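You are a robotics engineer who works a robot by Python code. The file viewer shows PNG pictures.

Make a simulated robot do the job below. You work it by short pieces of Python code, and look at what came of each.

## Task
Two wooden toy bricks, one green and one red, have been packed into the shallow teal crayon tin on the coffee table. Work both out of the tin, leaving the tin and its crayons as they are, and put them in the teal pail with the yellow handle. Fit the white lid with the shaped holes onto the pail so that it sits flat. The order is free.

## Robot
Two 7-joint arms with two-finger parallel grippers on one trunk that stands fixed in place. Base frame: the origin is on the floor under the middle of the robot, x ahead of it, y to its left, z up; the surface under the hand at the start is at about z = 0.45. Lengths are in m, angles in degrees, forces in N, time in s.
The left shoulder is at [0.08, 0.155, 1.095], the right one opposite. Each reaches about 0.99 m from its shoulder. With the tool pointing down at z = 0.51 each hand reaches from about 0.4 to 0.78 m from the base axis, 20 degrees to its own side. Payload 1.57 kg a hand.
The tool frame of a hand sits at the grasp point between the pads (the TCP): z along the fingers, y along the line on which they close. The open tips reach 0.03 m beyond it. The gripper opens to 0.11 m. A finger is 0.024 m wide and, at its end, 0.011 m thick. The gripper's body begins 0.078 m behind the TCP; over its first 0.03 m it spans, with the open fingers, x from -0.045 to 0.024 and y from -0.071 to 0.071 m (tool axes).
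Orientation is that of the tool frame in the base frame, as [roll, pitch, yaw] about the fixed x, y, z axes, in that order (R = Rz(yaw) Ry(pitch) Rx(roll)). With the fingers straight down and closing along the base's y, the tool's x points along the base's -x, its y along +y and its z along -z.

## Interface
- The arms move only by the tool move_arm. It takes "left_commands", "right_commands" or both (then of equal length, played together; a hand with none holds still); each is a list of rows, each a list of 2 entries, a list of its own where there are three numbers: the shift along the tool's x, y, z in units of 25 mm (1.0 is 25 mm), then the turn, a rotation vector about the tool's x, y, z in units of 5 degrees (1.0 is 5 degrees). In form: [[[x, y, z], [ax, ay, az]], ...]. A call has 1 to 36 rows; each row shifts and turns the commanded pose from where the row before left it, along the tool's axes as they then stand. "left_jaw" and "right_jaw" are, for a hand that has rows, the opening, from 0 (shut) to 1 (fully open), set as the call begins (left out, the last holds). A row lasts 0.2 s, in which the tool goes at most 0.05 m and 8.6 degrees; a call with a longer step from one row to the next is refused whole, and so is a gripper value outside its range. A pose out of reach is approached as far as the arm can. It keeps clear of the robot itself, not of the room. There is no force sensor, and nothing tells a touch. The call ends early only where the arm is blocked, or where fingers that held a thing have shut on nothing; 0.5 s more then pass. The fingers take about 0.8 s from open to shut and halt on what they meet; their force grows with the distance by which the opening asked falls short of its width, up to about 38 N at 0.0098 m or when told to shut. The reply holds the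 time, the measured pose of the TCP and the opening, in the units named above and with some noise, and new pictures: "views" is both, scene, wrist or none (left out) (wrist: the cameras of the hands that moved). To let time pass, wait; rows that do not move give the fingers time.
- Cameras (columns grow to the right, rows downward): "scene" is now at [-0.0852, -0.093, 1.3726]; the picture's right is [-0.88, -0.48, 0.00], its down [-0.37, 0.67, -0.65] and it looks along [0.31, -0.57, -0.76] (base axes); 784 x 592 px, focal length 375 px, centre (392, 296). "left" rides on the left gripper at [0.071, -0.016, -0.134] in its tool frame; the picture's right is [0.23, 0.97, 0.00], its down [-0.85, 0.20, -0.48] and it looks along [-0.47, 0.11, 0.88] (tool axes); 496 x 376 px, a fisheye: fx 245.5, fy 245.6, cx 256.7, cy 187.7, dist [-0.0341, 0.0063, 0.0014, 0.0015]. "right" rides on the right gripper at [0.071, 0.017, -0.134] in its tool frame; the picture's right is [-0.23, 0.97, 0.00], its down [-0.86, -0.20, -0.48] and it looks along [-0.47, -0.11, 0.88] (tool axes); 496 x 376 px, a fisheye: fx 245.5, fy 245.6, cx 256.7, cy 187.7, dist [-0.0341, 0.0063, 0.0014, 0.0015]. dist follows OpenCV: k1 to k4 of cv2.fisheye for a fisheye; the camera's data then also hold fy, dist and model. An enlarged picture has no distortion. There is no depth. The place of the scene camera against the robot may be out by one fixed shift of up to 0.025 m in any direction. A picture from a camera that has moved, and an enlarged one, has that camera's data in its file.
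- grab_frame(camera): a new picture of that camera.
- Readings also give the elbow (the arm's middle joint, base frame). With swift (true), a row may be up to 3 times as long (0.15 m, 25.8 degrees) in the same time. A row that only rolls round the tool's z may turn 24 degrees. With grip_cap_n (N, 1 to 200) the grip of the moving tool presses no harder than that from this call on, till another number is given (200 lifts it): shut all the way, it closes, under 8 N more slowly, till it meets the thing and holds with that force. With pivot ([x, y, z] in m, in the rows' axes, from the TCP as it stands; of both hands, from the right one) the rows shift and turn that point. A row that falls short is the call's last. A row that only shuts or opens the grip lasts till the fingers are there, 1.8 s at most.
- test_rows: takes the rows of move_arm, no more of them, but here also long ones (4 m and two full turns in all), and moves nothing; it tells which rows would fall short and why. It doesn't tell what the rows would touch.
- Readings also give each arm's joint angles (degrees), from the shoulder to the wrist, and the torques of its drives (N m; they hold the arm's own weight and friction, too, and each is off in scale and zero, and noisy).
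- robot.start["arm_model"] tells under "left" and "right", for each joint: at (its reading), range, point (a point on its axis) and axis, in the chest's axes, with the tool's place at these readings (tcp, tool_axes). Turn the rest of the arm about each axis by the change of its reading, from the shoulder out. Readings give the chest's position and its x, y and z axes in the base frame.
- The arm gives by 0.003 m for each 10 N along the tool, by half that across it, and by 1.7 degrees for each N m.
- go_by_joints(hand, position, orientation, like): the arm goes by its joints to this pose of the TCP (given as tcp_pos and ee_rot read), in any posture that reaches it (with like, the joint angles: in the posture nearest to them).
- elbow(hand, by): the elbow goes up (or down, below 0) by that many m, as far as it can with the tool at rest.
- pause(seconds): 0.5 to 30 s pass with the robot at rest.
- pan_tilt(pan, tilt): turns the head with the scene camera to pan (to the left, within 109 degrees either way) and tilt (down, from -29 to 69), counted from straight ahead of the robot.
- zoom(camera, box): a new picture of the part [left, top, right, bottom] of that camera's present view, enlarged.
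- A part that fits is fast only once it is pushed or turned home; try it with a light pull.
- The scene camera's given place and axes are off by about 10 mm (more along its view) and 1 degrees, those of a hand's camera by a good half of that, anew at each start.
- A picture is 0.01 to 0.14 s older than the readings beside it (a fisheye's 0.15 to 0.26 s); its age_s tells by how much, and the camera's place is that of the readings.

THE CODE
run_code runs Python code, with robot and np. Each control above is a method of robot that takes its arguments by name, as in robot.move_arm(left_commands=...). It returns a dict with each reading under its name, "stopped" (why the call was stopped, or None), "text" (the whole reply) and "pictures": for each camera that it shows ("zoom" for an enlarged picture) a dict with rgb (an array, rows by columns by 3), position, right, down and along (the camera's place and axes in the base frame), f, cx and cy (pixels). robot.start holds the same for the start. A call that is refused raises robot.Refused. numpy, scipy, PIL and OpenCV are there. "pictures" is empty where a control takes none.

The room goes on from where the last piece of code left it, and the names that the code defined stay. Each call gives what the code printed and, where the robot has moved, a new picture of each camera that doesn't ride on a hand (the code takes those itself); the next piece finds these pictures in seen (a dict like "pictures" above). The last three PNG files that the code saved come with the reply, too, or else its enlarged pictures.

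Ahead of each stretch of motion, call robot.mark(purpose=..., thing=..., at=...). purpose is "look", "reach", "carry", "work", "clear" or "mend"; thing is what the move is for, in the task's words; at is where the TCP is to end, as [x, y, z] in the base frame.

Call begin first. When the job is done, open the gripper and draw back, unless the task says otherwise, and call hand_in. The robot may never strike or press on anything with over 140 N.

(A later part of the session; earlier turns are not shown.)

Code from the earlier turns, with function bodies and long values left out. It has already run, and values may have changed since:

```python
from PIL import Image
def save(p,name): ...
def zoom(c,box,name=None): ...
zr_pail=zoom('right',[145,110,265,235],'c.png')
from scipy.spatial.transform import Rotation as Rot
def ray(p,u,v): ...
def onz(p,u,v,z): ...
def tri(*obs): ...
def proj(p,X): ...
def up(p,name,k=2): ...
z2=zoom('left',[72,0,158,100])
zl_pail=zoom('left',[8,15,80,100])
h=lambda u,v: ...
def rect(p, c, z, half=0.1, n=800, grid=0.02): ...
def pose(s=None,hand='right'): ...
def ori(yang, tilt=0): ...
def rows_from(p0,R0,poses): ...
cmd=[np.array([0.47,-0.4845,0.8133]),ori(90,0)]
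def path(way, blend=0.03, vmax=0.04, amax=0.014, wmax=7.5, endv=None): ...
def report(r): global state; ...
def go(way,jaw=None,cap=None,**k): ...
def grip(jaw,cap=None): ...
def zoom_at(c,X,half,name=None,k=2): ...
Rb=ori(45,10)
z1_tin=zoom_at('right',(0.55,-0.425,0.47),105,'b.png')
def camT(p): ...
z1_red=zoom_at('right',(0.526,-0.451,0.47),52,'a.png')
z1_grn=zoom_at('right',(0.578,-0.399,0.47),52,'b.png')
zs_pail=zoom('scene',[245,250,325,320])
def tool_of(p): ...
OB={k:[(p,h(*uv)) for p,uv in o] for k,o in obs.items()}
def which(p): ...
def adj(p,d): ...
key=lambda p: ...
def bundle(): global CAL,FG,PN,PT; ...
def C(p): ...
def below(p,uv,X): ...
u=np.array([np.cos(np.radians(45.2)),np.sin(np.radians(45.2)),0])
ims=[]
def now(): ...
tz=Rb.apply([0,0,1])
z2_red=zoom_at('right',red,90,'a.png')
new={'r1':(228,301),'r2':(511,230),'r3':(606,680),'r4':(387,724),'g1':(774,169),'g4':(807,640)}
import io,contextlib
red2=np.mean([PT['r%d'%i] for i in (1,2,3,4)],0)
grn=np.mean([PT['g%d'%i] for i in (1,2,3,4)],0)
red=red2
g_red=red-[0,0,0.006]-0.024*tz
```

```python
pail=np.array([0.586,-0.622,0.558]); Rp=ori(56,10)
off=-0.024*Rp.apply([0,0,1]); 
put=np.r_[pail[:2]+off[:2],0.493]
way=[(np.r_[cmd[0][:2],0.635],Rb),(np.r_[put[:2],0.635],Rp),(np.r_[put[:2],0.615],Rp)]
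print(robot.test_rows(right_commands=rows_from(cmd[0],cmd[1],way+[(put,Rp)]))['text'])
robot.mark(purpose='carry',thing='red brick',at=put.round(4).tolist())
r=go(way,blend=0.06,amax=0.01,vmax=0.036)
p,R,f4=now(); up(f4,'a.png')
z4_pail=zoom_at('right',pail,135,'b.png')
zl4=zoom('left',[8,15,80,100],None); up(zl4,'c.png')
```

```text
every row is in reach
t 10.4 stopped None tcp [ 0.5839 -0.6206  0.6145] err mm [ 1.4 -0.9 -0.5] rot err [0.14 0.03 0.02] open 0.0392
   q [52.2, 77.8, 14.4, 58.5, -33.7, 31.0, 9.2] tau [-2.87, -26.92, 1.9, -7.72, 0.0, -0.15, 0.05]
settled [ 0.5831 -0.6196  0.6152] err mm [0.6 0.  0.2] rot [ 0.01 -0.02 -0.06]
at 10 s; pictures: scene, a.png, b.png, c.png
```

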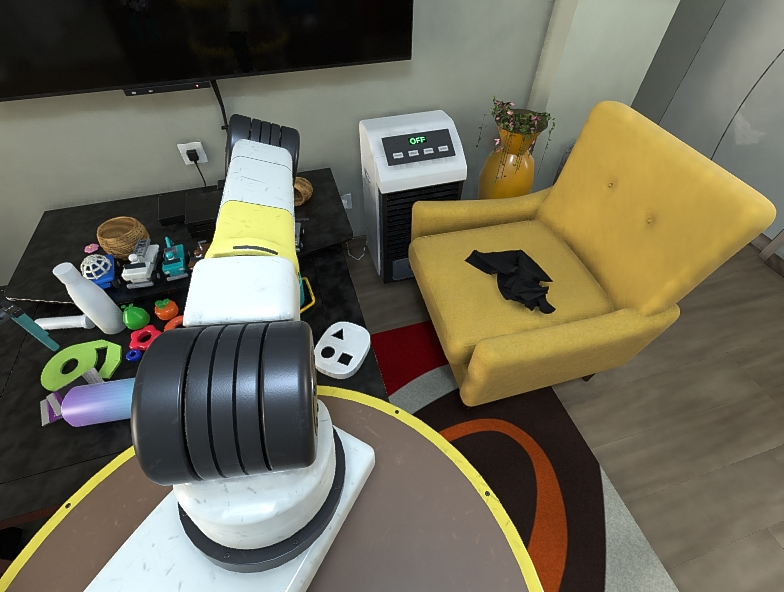

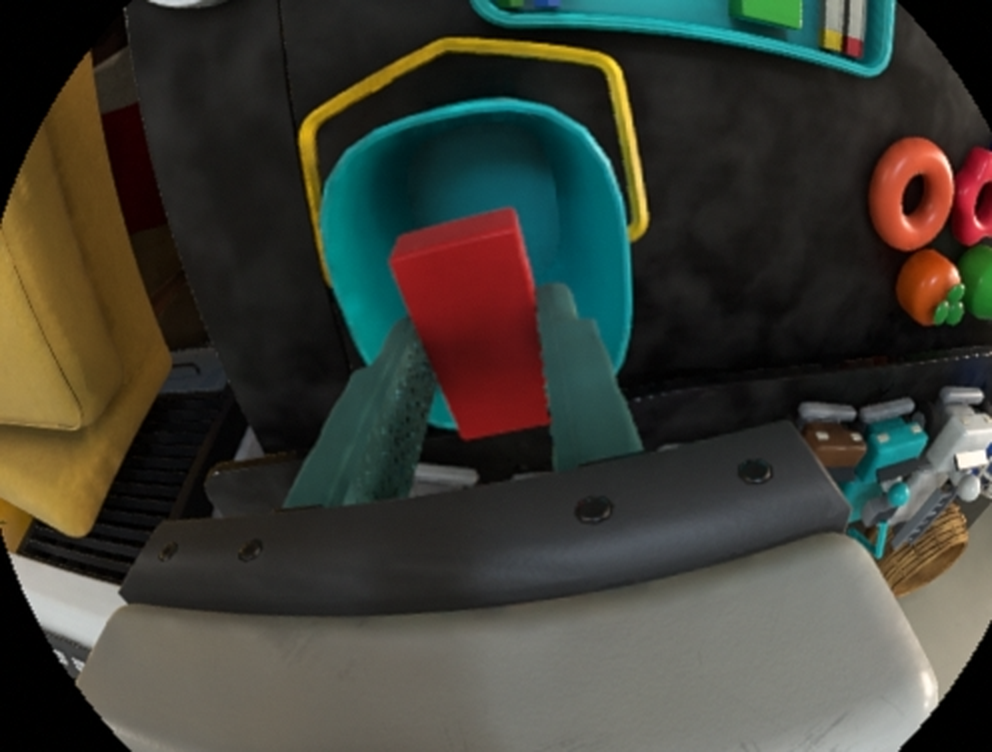

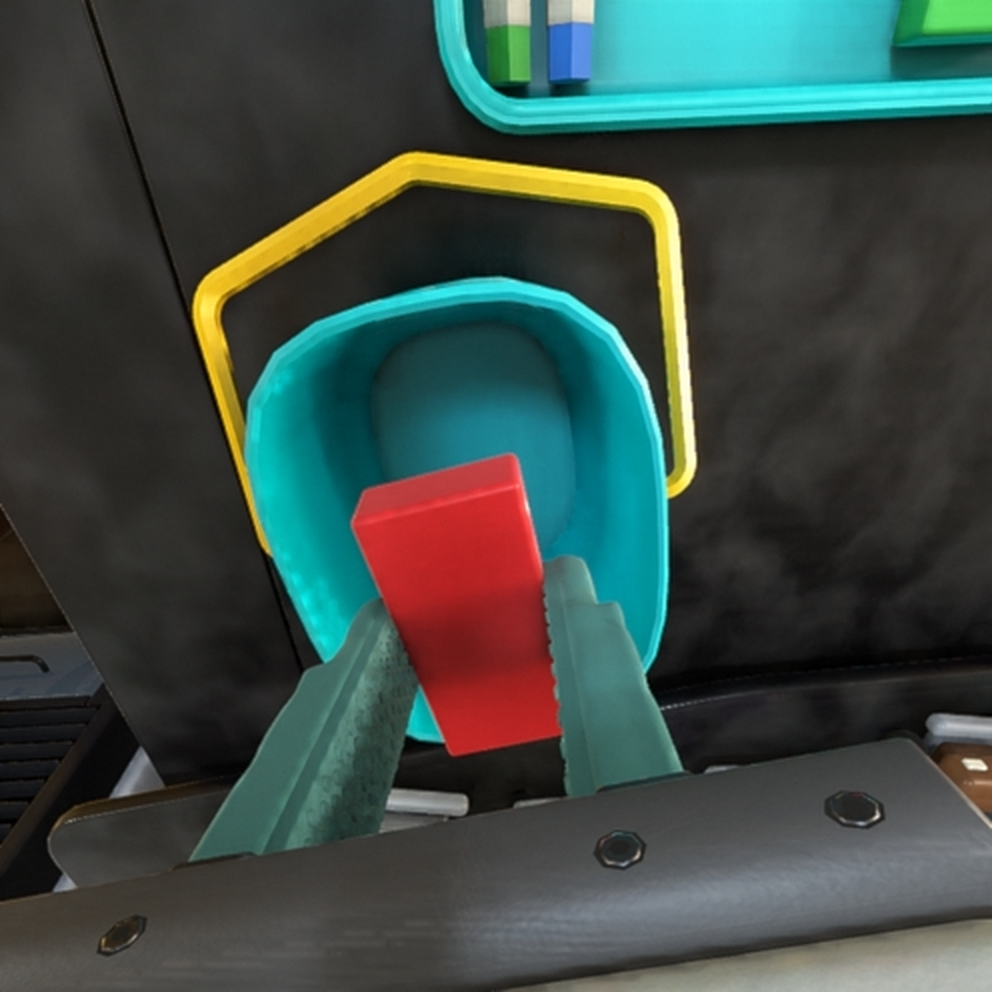

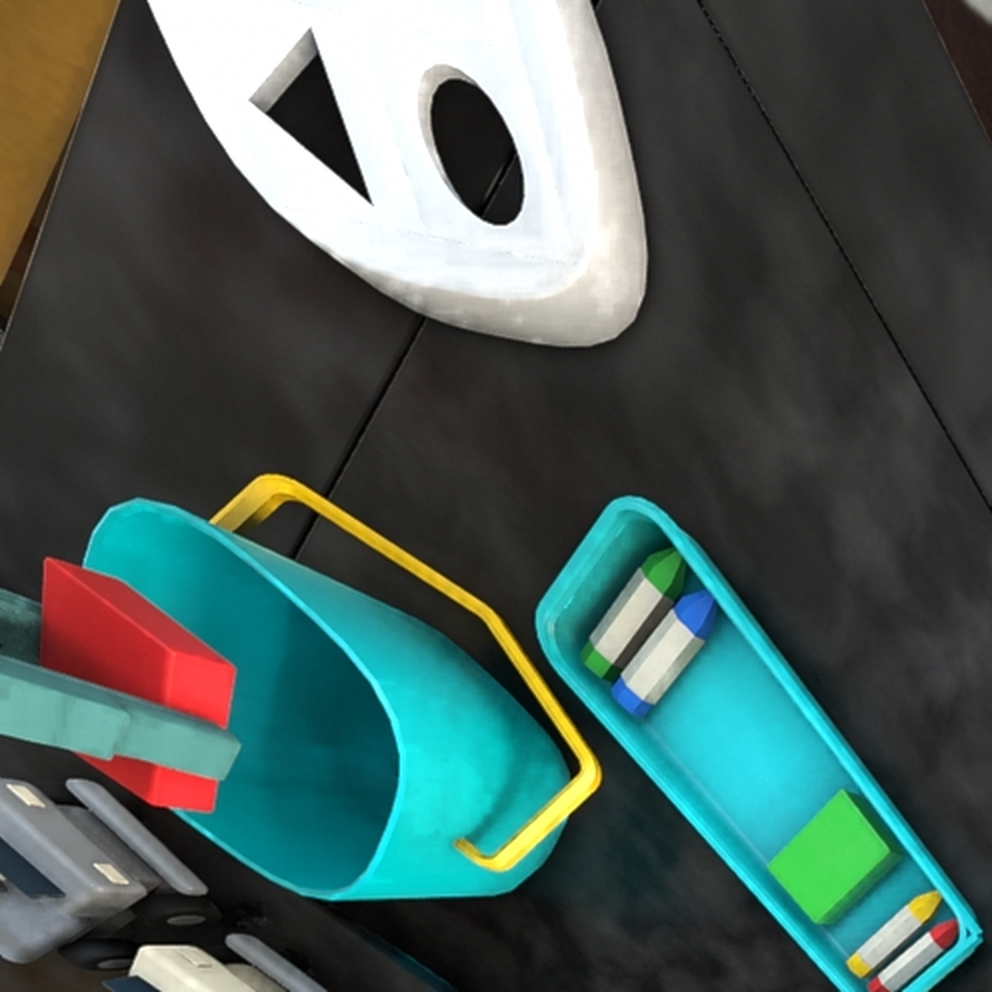

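```python
z4b=zoom('right',[150,35,330,225])
def enh(im):
    g=im.astype(float); g=np.clip((g/255)**0.8*300,0,255); return g.astype(np.uint8)
ims=[]
for p in (zr_pail,z4b):
    ims.append(np.hstack([enh(rect(C(p),(0.586,-0.622),z,0.1,500)) for z in (0.455,0.47)]+[rect(C(p),(0.586,-0.622),0.558,0.1,500)]))
Image.fromarray(np.vstack(ims)).save('b.png')
zl4h=zoom('left',[0,20,70,130],'a.png')
```

```text
at 10 s; pictures: b.png, a.png
```

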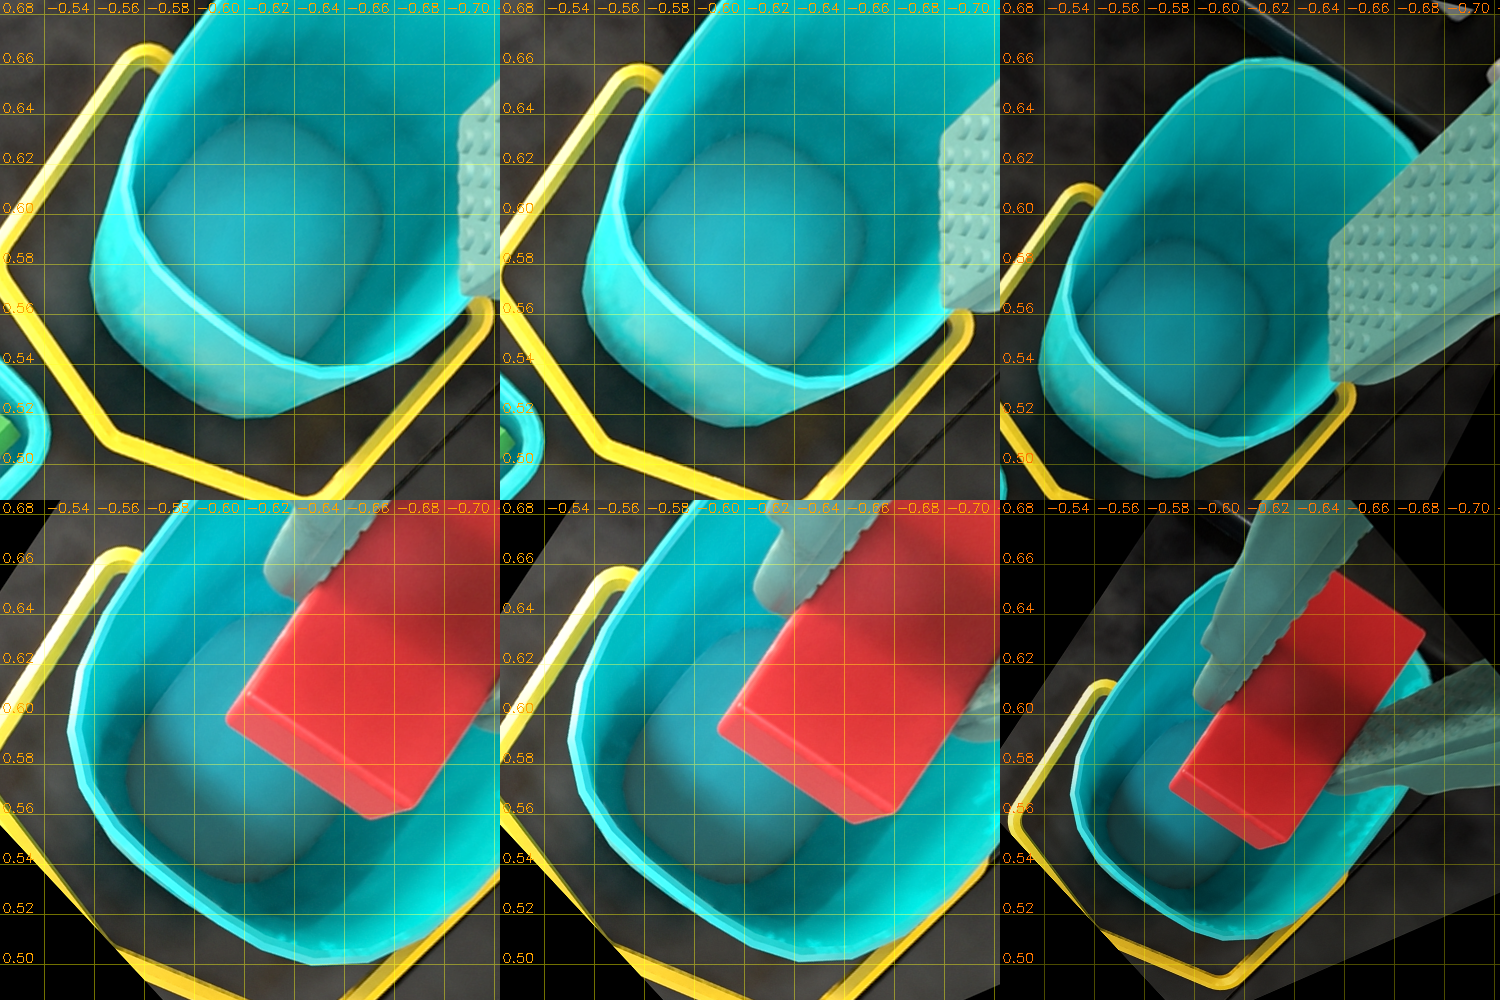

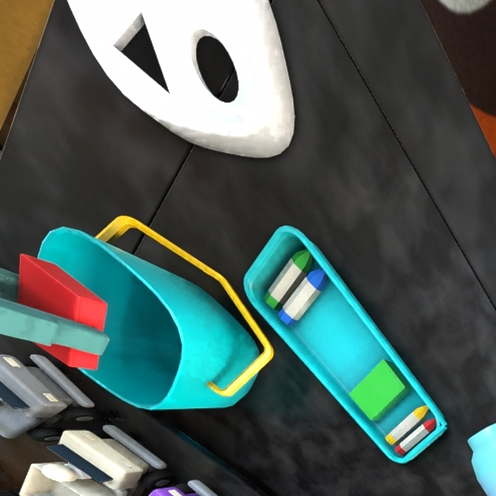

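```python
put[2]=0.4915
r=go([(put,Rp)],amax=0.007,vmax=0.025)
p,R,f5=now()
robot.mark(purpose='clear',thing='red brick',at=[round(put[0],4),round(put[1],4),0.625])
r=grip(0.051)
p,R,f5=now(); up(f5,'a.png')
zl5=zoom('left',[8,15,80,100],None); up(zl5,'c.png')
```

```text
t 12.6 stopped None tcp [ 0.5839 -0.6195  0.4902] err mm [ 1.4  0.2 -1.3] rot err [0.14 0.03 0.02] open 0.0392
   q [50.9, 101.0, 17.8, 27.5, -31.2, 37.2, -0.9] tau [-2.72, -25.28, 0.5, -8.6, 0.0, -0.16, 0.07]
settled [ 0.5829 -0.6201  0.4907] err mm [ 0.4 -0.4 -0.8] rot [-0.02 -0.01 -0.04]
t 13.3 stopped None tcp [ 0.5829 -0.6187  0.4924] err mm [0.4 1.  0.9] rot err [0.14 0.03 0.02] open 0.0513
   q [50.9, 101.0, 17.8, 27.5, -31.2, 37.3, -0.9] tau [-2.49, -24.85, 1.24, -7.68, 0.08, -0.16, -0.02]
settled [ 0.5825 -0.6182  0.492 ] err mm [-0.   1.5  0.5] rot [-0.03 -0.04 -0.01]
at 13 s; pictures: scene, a.png, c.png
```

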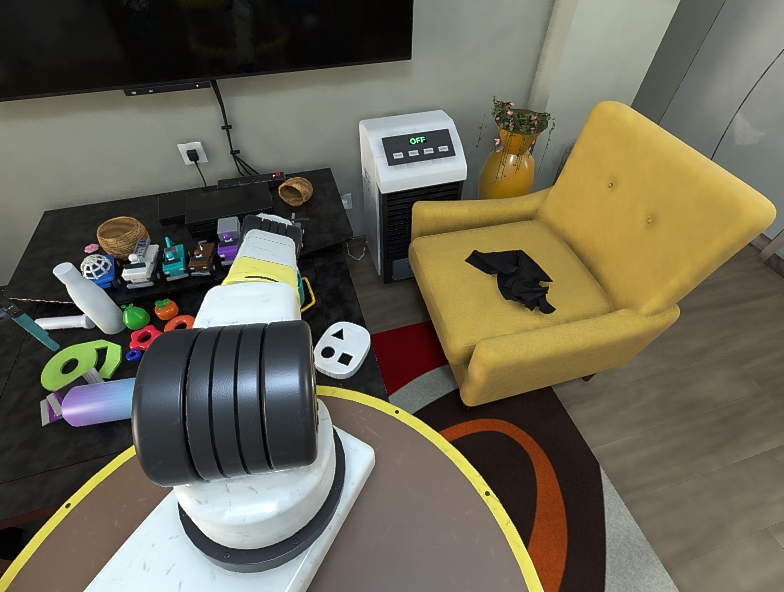

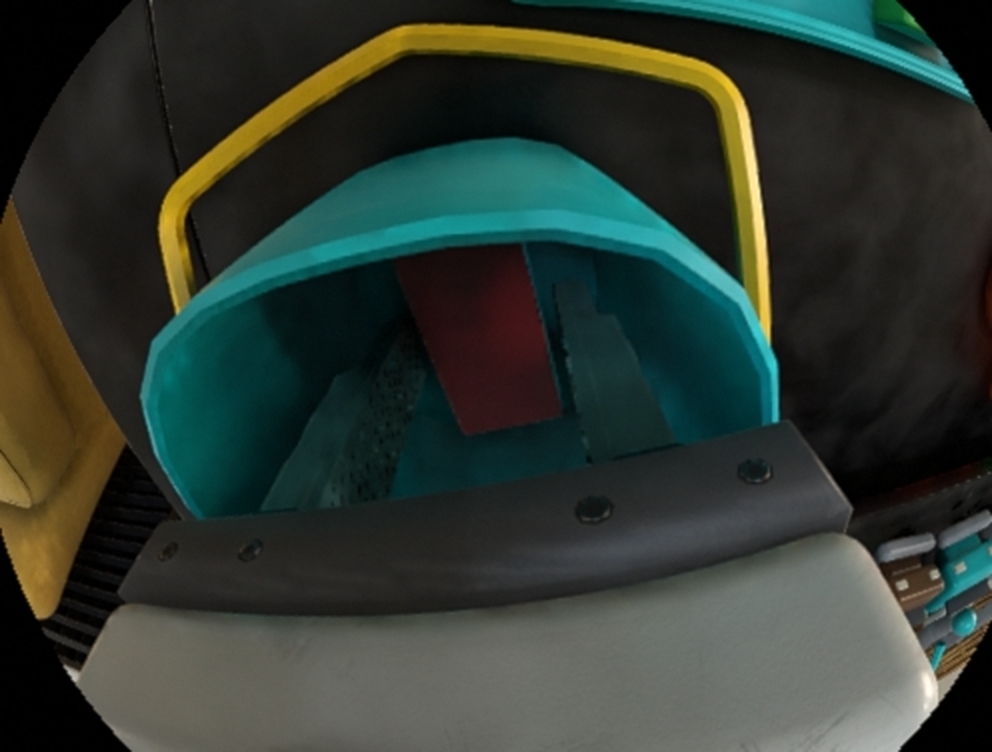

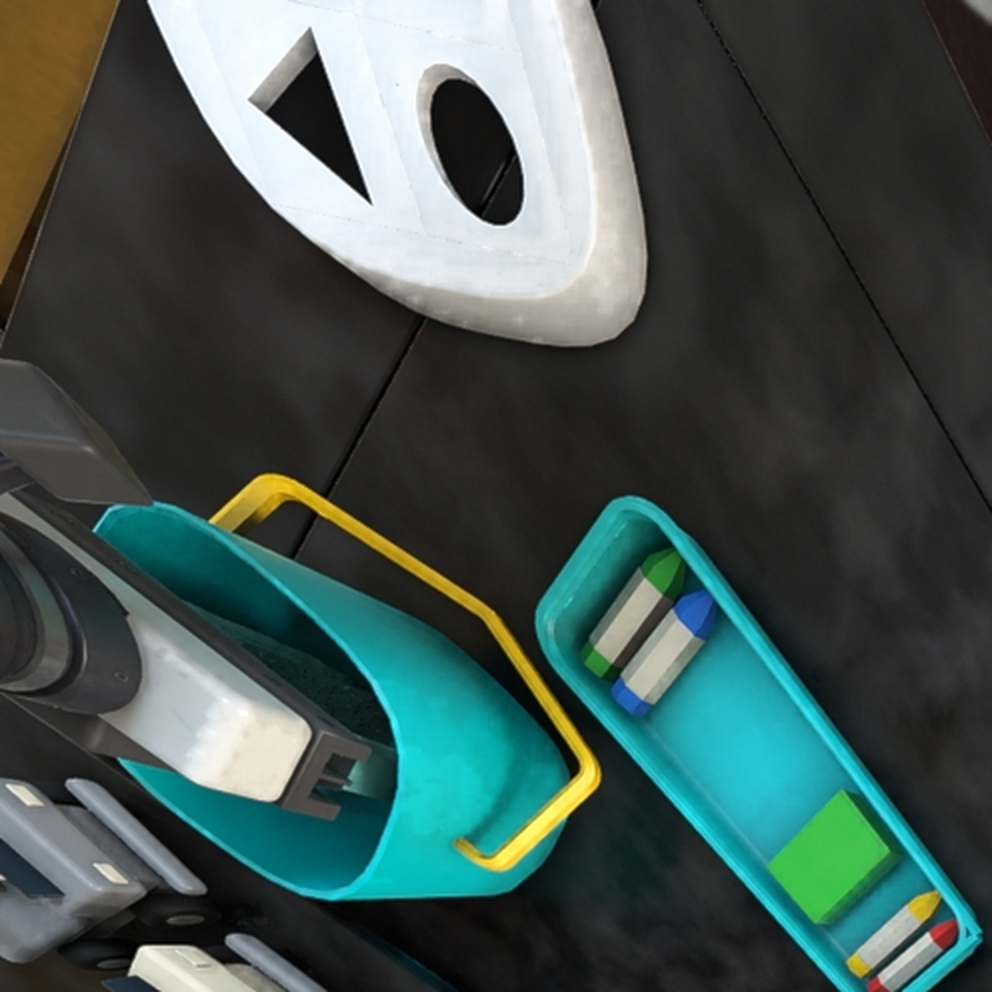

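```python
z5_rim=zoom('right',[60,60,400,270])
g_grn=grn-[0,0,0.006]-0.024*tz-0.0005*u
robot.mark(purpose='reach',thing='green brick',at=g_grn.round(4).tolist())
r=go([(np.r_[put[:2],0.635],Rp),(np.r_[g_grn[:2],0.61],Rb),(g_grn,Rb)],blend=0.05,amax=0.008,vmax=0.038)
p,R,f6=now()
z6=zoom_at('right',grn,90,'a.png')
```

```text
t 17.4 stopped None tcp [ 0.5801 -0.3878  0.4911] err mm [0.  1.3 1.7] rot err [ 0.21  0.21 -0.1 ] open 0.0513
   q [21.9, 86.5, -10.4, 76.6, -23.9, 4.5, 46.6] tau [-3.38, -23.53, -1.93, -3.97, 0.05, -0.18, -0.01]
settled [ 0.58   -0.3896  0.4916] err mm [-0.1 -0.5  2.2] rot [ 0.15 -0.04  0.01]
at 17 s; pictures: scene, a.png
```

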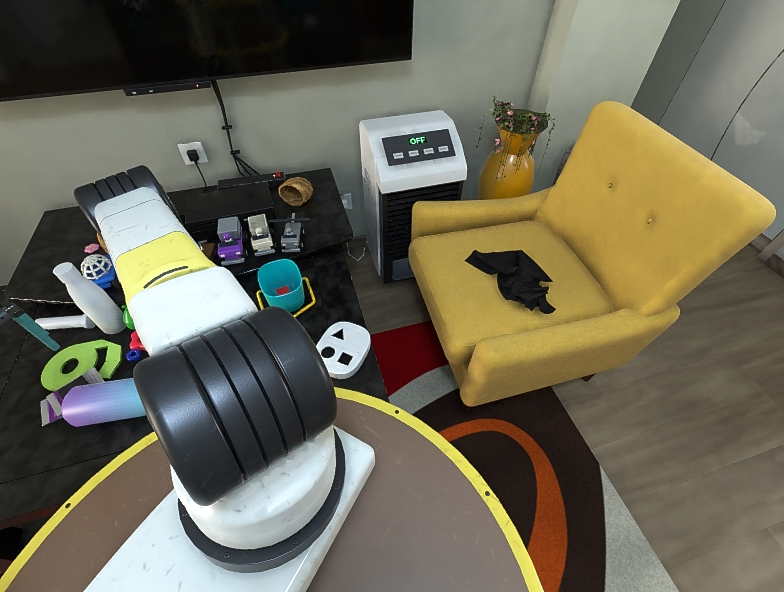

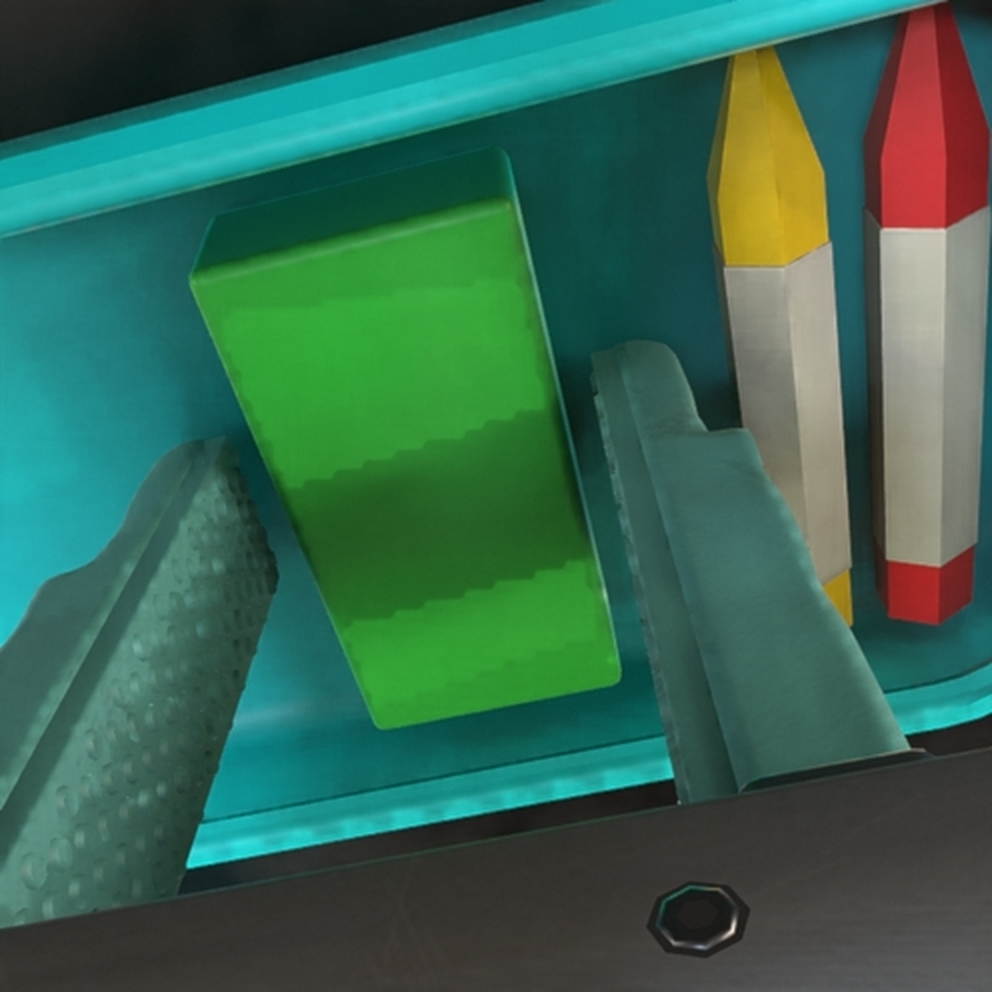

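```python
zs_pail2=zoom('scene',[245,250,325,320])
r=grip(0,cap=20)
assert 0.034<r['right_opening']<0.042
put2=np.r_[put[:2],0.5095]
robot.mark(purpose='carry',thing='green brick',at=put2.round(4).tolist())
r=go([(np.r_[cmd[0][:2],0.625],Rb),(np.r_[put[:2],0.645],Rp),(np.r_[put[:2],0.605],Rp)],blend=0.06,amax=0.01,vmax=0.036)
p,R,f7=now(); up(f7,'a.png')
z7=zoom('right',[145,30,335,230])
zl7=zoom('left',[8,15,80,100],None); up(zl7,'c.png')
```

```text
t 18.8 stopped None tcp [ 0.5822 -0.3895  0.4905] err mm [ 2.1 -0.4  1.1] rot err [ 0.14  0.14 -0.1 ] open 0.0392
   q [21.9, 86.5, -10.4, 76.4, -23.8, 4.7, 46.6] tau [-3.63, -23.09, -1.54, -3.4, -0.01, -0.19, 0.05]
t 20.4 stopped stopped in row 6 (right hand): the held thing left the tool; the commanded pose is now the measured one tcp [ 0.5839 -0.4079  0.6143] err mm [  1.4 211.8   9.3] rot err [  0.06   0.08 -10.  ] open 0.0299
   q [22.5, 68.7, -9.0, 91.6, -24.5, 6.8, 42.5] tau [-3.16, -23.84, -1.74, -5.14, 0.07, -0.19, 0.04]
settled [ 0.5817 -0.4077  0.6162] err mm [ -0.8 212.   11.2] rot [ 0.12 -0.18 -9.93]
at 21 s; pictures: scene, a.png, c.png
```

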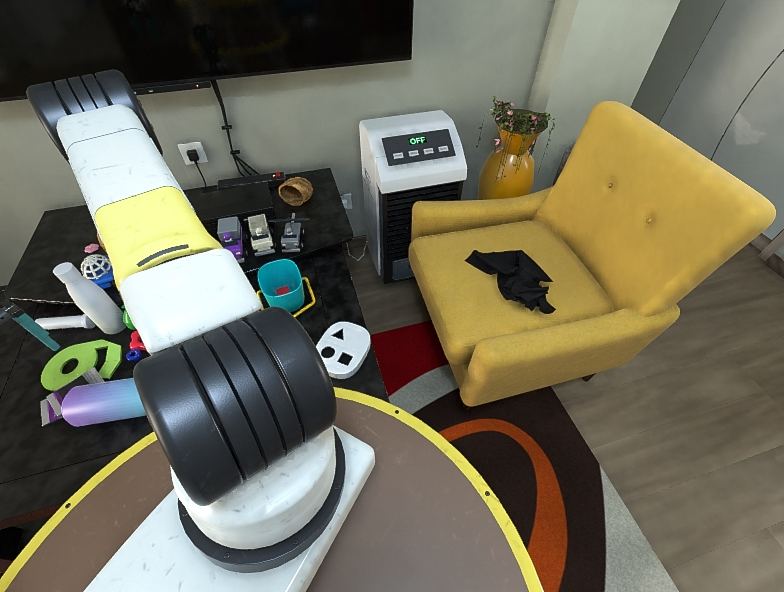

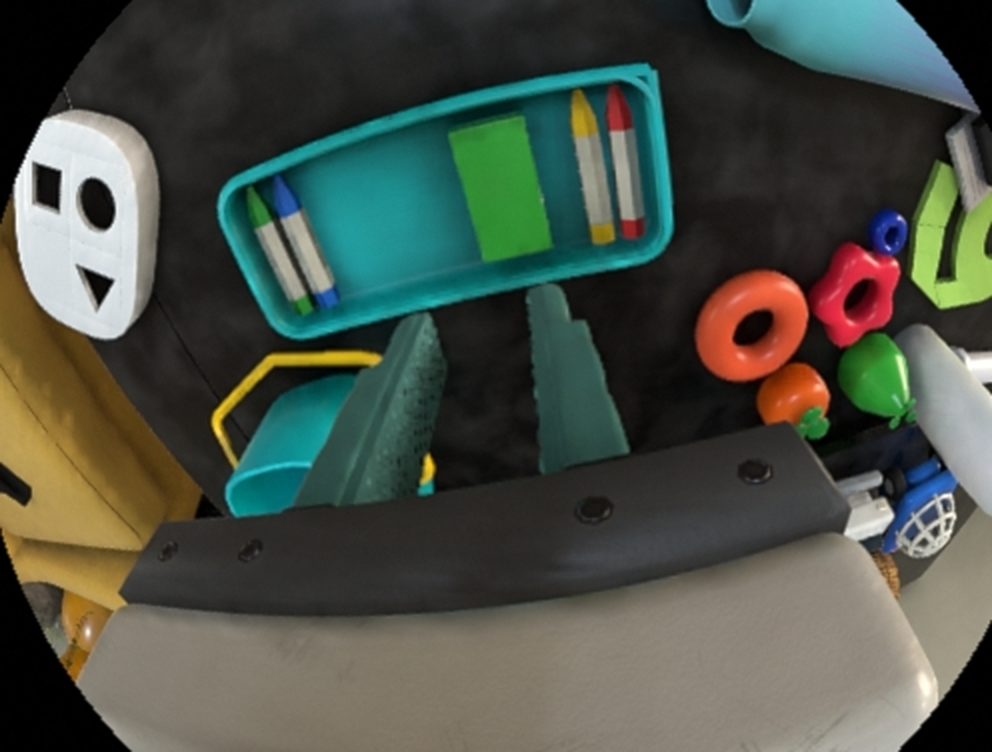

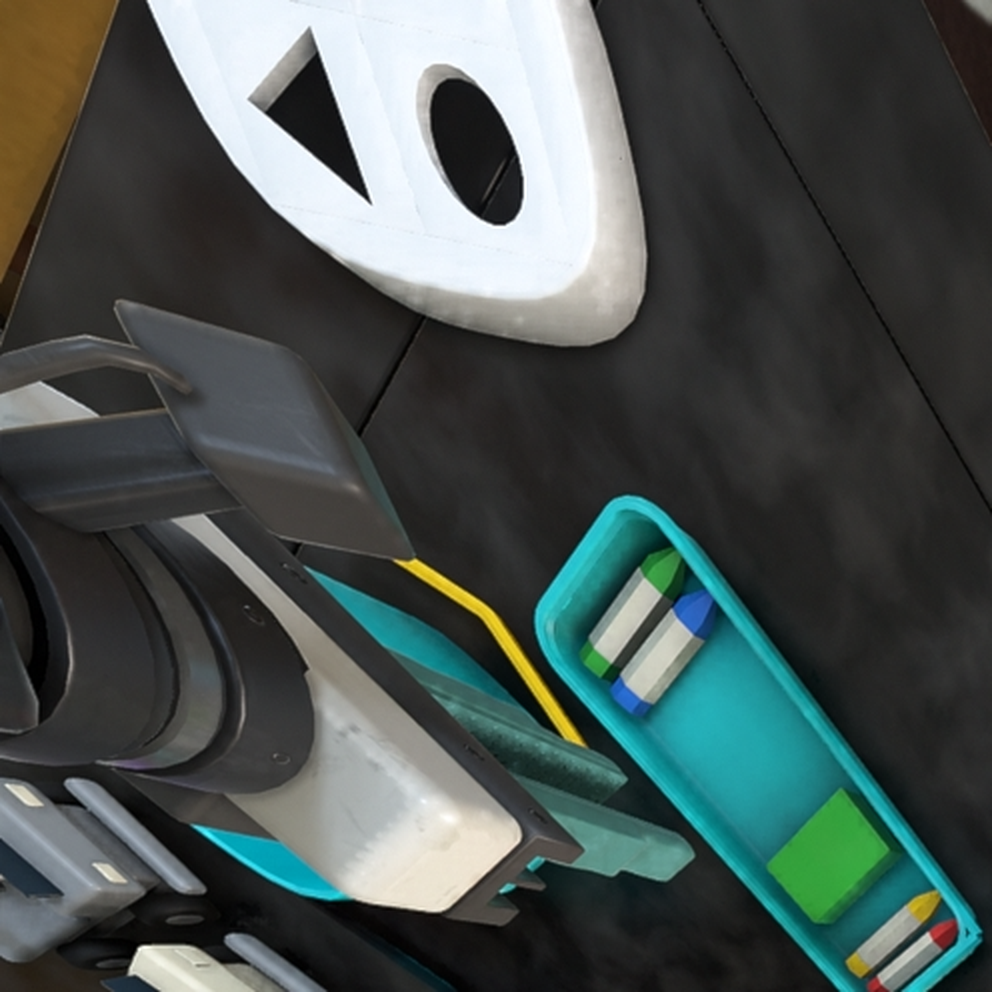

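```python
print(r['text'])
p,R,f8=now()
z8=zoom_at('right',grn,52,'a.png')
z8t=zoom_at('right',(0.555,-0.42,0.465),120)
Image.fromarray(np.hstack([rect(C(z1_tin),(0.555,-0.42),0.471,0.14,700),rect(C(z8t),(0.555,-0.42),0.471,0.14,700)])).save('b.png')
z8l=zoom('left',[95,32,140,80]); up(z8l,'c.png')
```

```text
t: 20.4
left_tcp_pos: [0.6314, -0.0697, 0.8374]
left_ee_rot: [179.9, -0.1, 179.9]
left_opening: 0.1098
left_joint angles: [-24.9, 54.8, -5.0, 86.7, -6.7, 42.2, 27.0]
left_joint torques: [-3.99, -22.82, 0.31, -4.36, -0.08, 0.22, 0.3]
left_elbow: [0.3909, 0.0483, 1.3086]
right_tcp_pos: [0.5839, -0.4079, 0.6143]
right_ee_rot: [180.0, 9.9, 136.0]
right_opening: 0.0299
right_joint angles: [22.5, 68.7, -9.0, 91.6, -24.5, 6.8, 42.5]
right_joint torques: [-3.16, -23.84, -1.74, -5.14, 0.07, -0.19, 0.04]
right_elbow: [0.4258, -0.3211, 1.1773]
right joints allow a turn about the tool's z of: [210.0, -250.0]
chest position: [0.0841, -0.0018, 1.0994]
chest axes: [[1.0, 0.0002, -0.0039], [-0.0002, 1.0, 0.0013], [0.0039, -0.0013, 1.0]]
head pan, tilt: [-61.1, 49.3]
stopped in row 6 (right hand): the held thing left the tool; the commanded pose is now the measured one
settled [ 0.5822 -0.408   0.6165] err mm [ -0.4 211.7  11.5] rot [ 0.02 -0.16 -9.92]
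at 21 s; pictures: a.png, b.png, c.png
```

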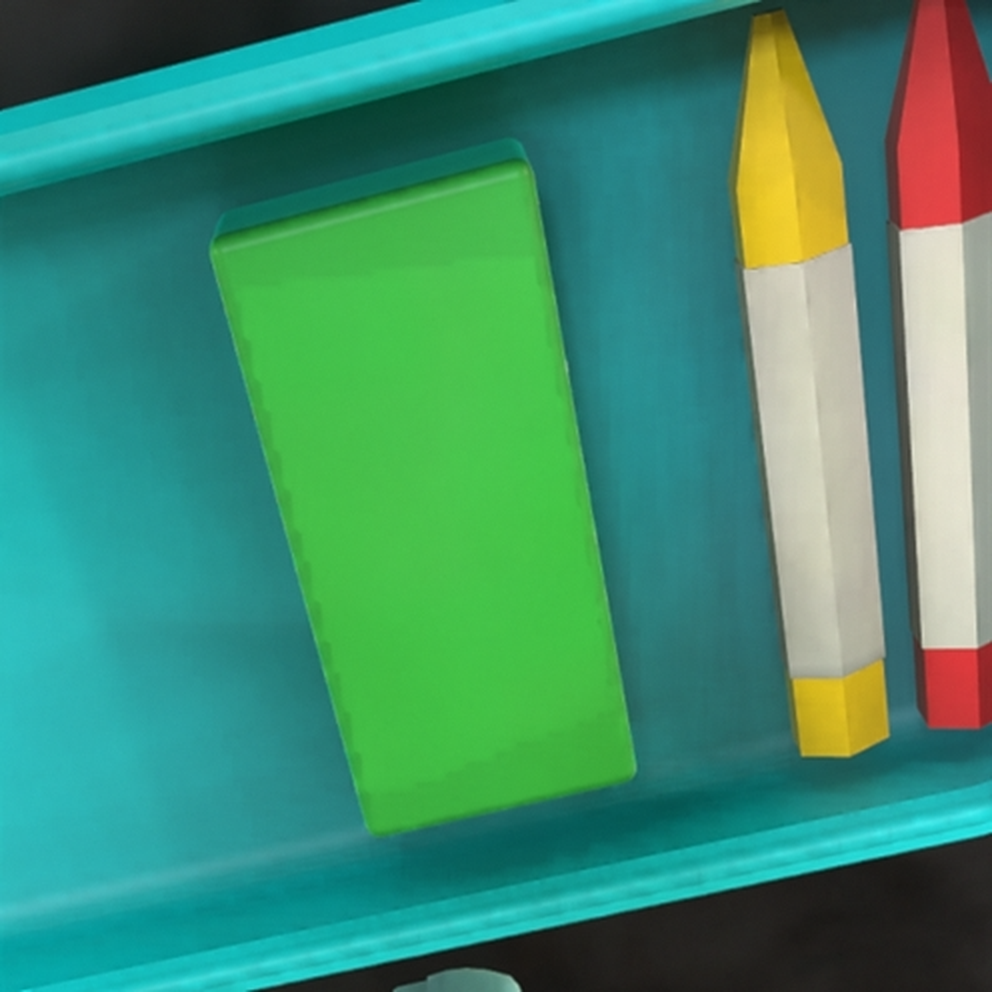

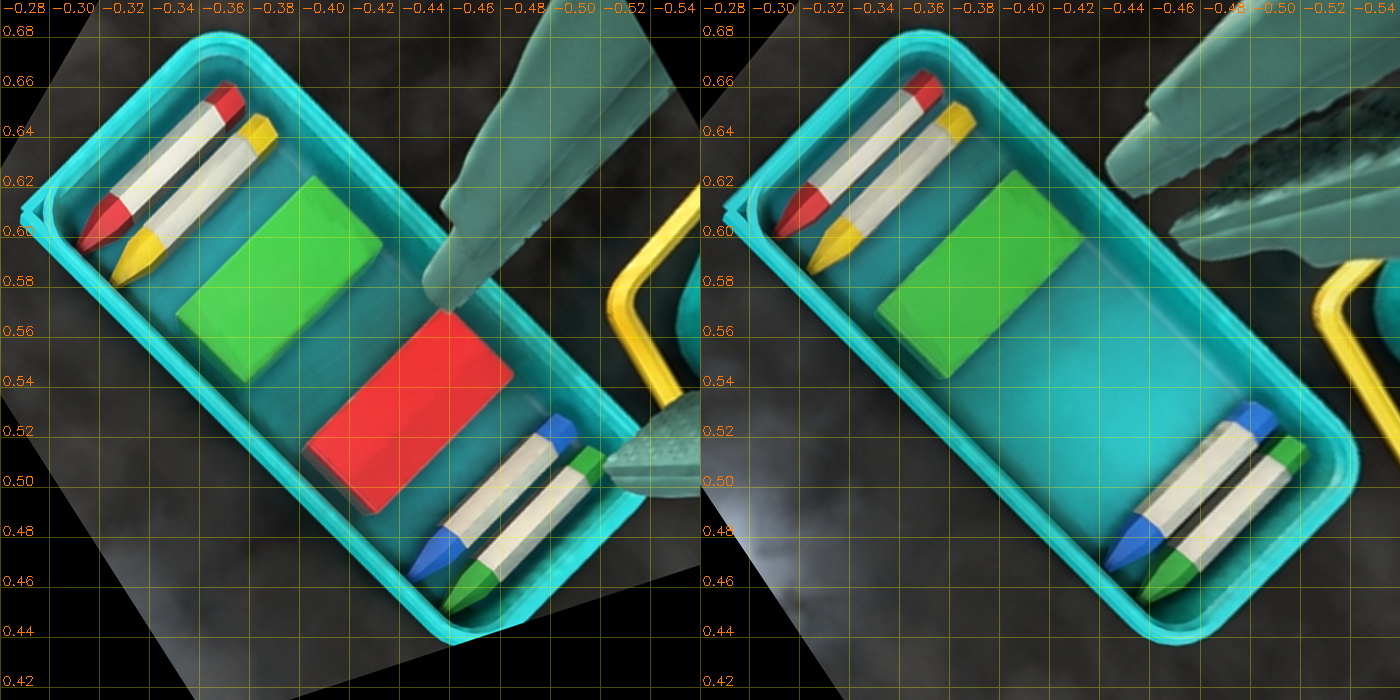

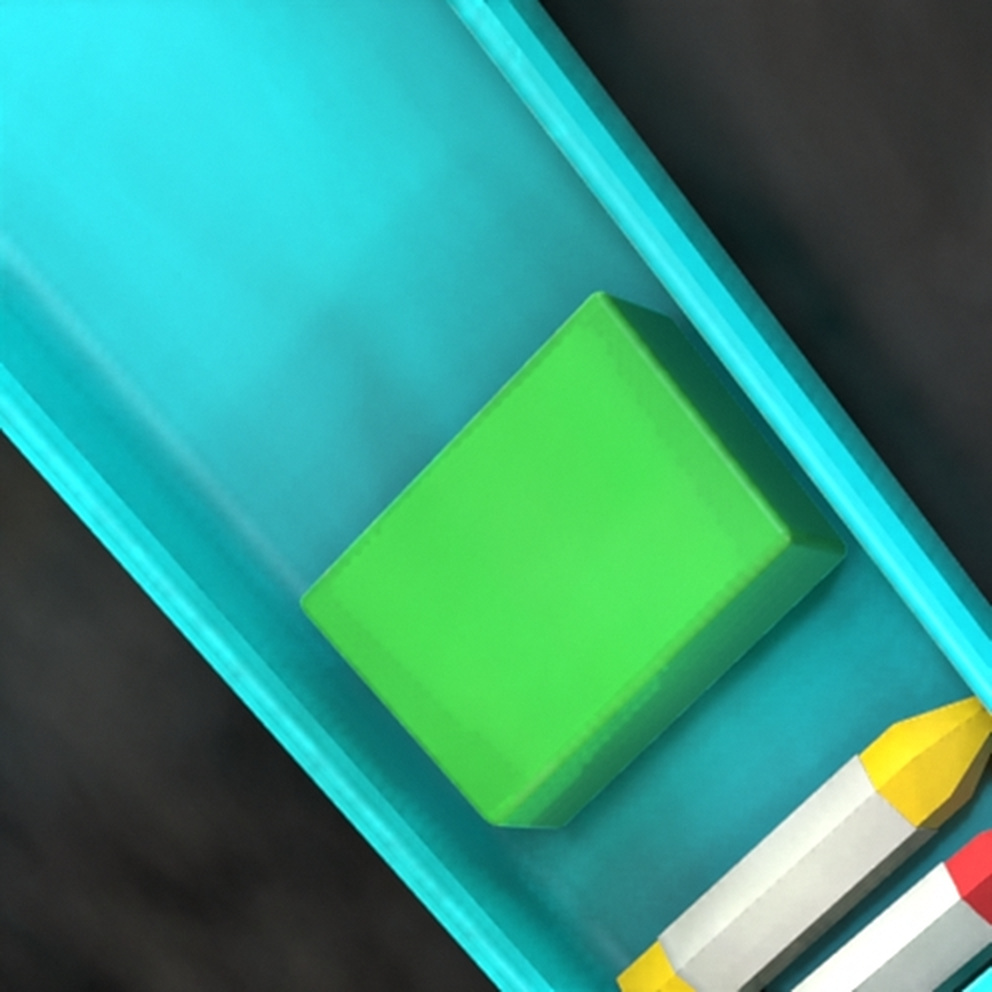

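```python
gc=np.array([onz(C(z8),*h(*uv),0.4717) for uv in [(209,240),(531,158),(637,777),(369,838)]]); print(gc,gc.mean(0),grn)
grn2=(gc.mean(0)*2+grn)/3
cmd[0]=np.array([0.5825,-0.4079,0.6158]); cmd[1]=Rot.from_euler('xyz',[180,9.9,136.0],degrees=True)
g_grn=grn2-[0,0,0.0082]-0.024*tz-0.0005*u
robot.mark(purpose='mend',thing='green brick',at=g_grn.round(4).tolist())
r=go([(g_grn+[0,0,0.06],Rb),(g_grn+[0,0,0.024],Rb)],jaw=0.051,amax=0.009)
p,R,f9=now()
z9=zoom_at('right',grn,90,'a.png')
```

```text
[[ 0.5435 -0.3782  0.4717]
 [ 0.5714 -0.3502  0.4717]
 [ 0.6274 -0.4057  0.4717]
 [ 0.5996 -0.434   0.4717]] [ 0.5855 -0.392   0.4717] [ 0.5834 -0.3917  0.4717]
t 23.2 stopped None tcp [ 0.5812 -0.3882  0.5103] err mm [-0.3  1.1 -0.8] rot err [-0.   -0.28 -0.06] open 0.0505
   q [20.9, 83.6, -11.2, 80.2, -21.3, 3.5, 44.7] tau [-3.59, -22.74, -1.56, -3.53, 0.05, -0.11, 0.06]
settled [ 0.5809 -0.389   0.51  ] err mm [-0.6  0.3 -1.1] rot [ 0.14 -0.26 -0.02]
at 23 s; pictures: scene, a.png
```

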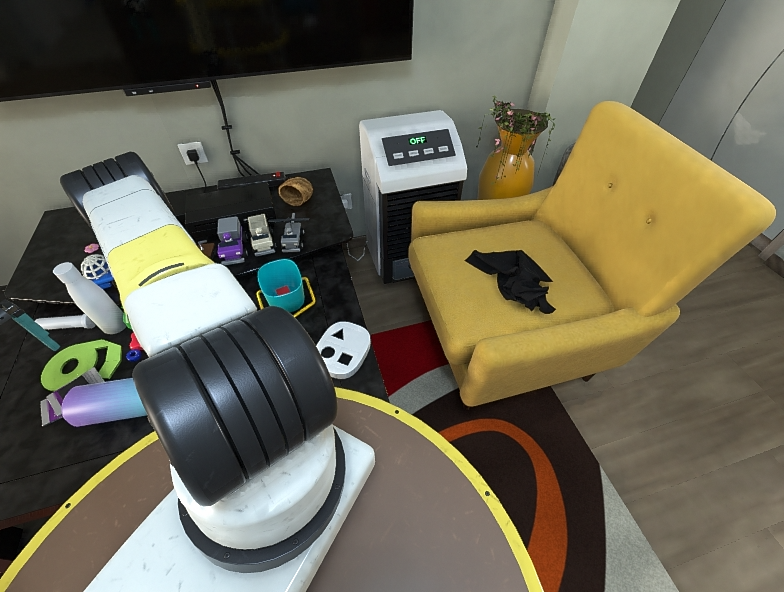

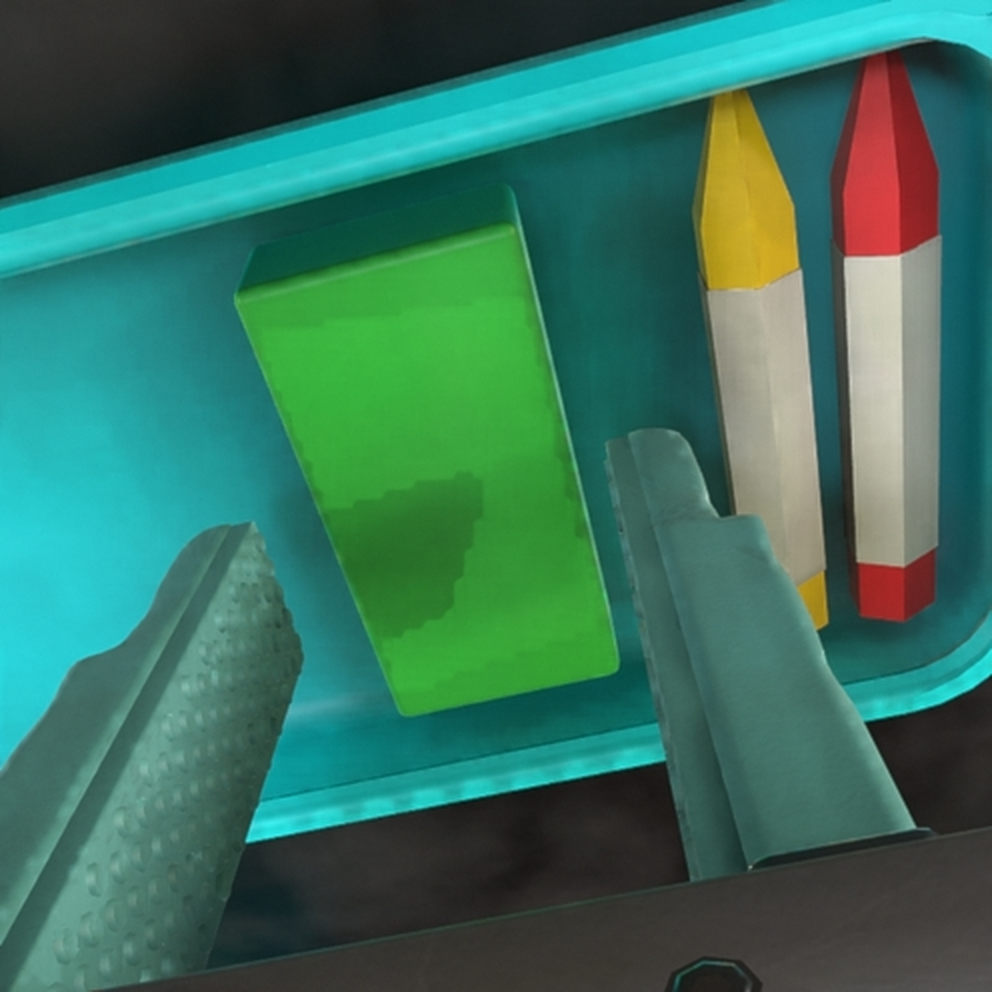

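```python
gc=np.array([onz(C(z9),*h(*uv),0.4717) for uv in [(233,295),(519,221),(620,670),(400,718)]]); print(gc.mean(0), R.inv().apply(gc.mean(0)-p))
assert abs(R.inv().apply(gc.mean(0)-p)[1])<0.002
r=go([(g_grn+[0,0,0.0007],Rb)],amax=0.007)
r=grip(0,cap=200)
p,R,f=now()
z10=zoom('right',[155,70,335,250]); up(z10,'a.png')
robot.mark(purpose='carry',thing='green brick',at=put2.round(4).tolist())
r=go([(cmd[0]+[0,0,0.03],Rb)],amax=0.003,vmax=0.01)
z11=zoom('right',[155,70,335,250]); up(z11,'b.png')
```

```text
[ 0.5835 -0.39    0.4717] [0.0043 0.001  0.0382]
t 24.4 stopped None tcp [ 0.5809 -0.3895  0.4869] err mm [-0.6 -0.2 -0.9] rot err [-0.07 -0.21 -0.08] open 0.0505
   q [21.6, 87.0, -10.9, 76.3, -21.1, 4.0, 44.4] tau [-3.39, -24.19, -1.36, -4.03, 0.04, -0.13, 0.05]
t 25.8 stopped None tcp [ 0.5817 -0.3906  0.4884] err mm [ 0.2 -1.3  0.6] rot err [ 0.07 -0.07  0.02] open 0.0388
   q [21.8, 87.0, -10.7, 76.0, -21.2, 4.5, 44.2] tau [-3.03, -23.13, -1.59, -4.35, 0.03, -0.06, 0.08]
settled [ 0.5824 -0.3893  0.4879] err mm [ 0.9 -0.   0. ] rot [ 0.06 -0.07 -0.16]
t 27.7 stopped None tcp [ 0.5816 -0.3885  0.5167] err mm [ 0.1  0.8 -1.1] rot err [0.14 0.   0.02] open 0.0388
   q [21.0, 82.6, -10.9, 80.8, -20.9, 4.1, 44.0] tau [-2.73, -23.3, -1.87, -5.12, -0.01, -0.07, 0.01]
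at 28 s; pictures: scene, a.png, b.png
```

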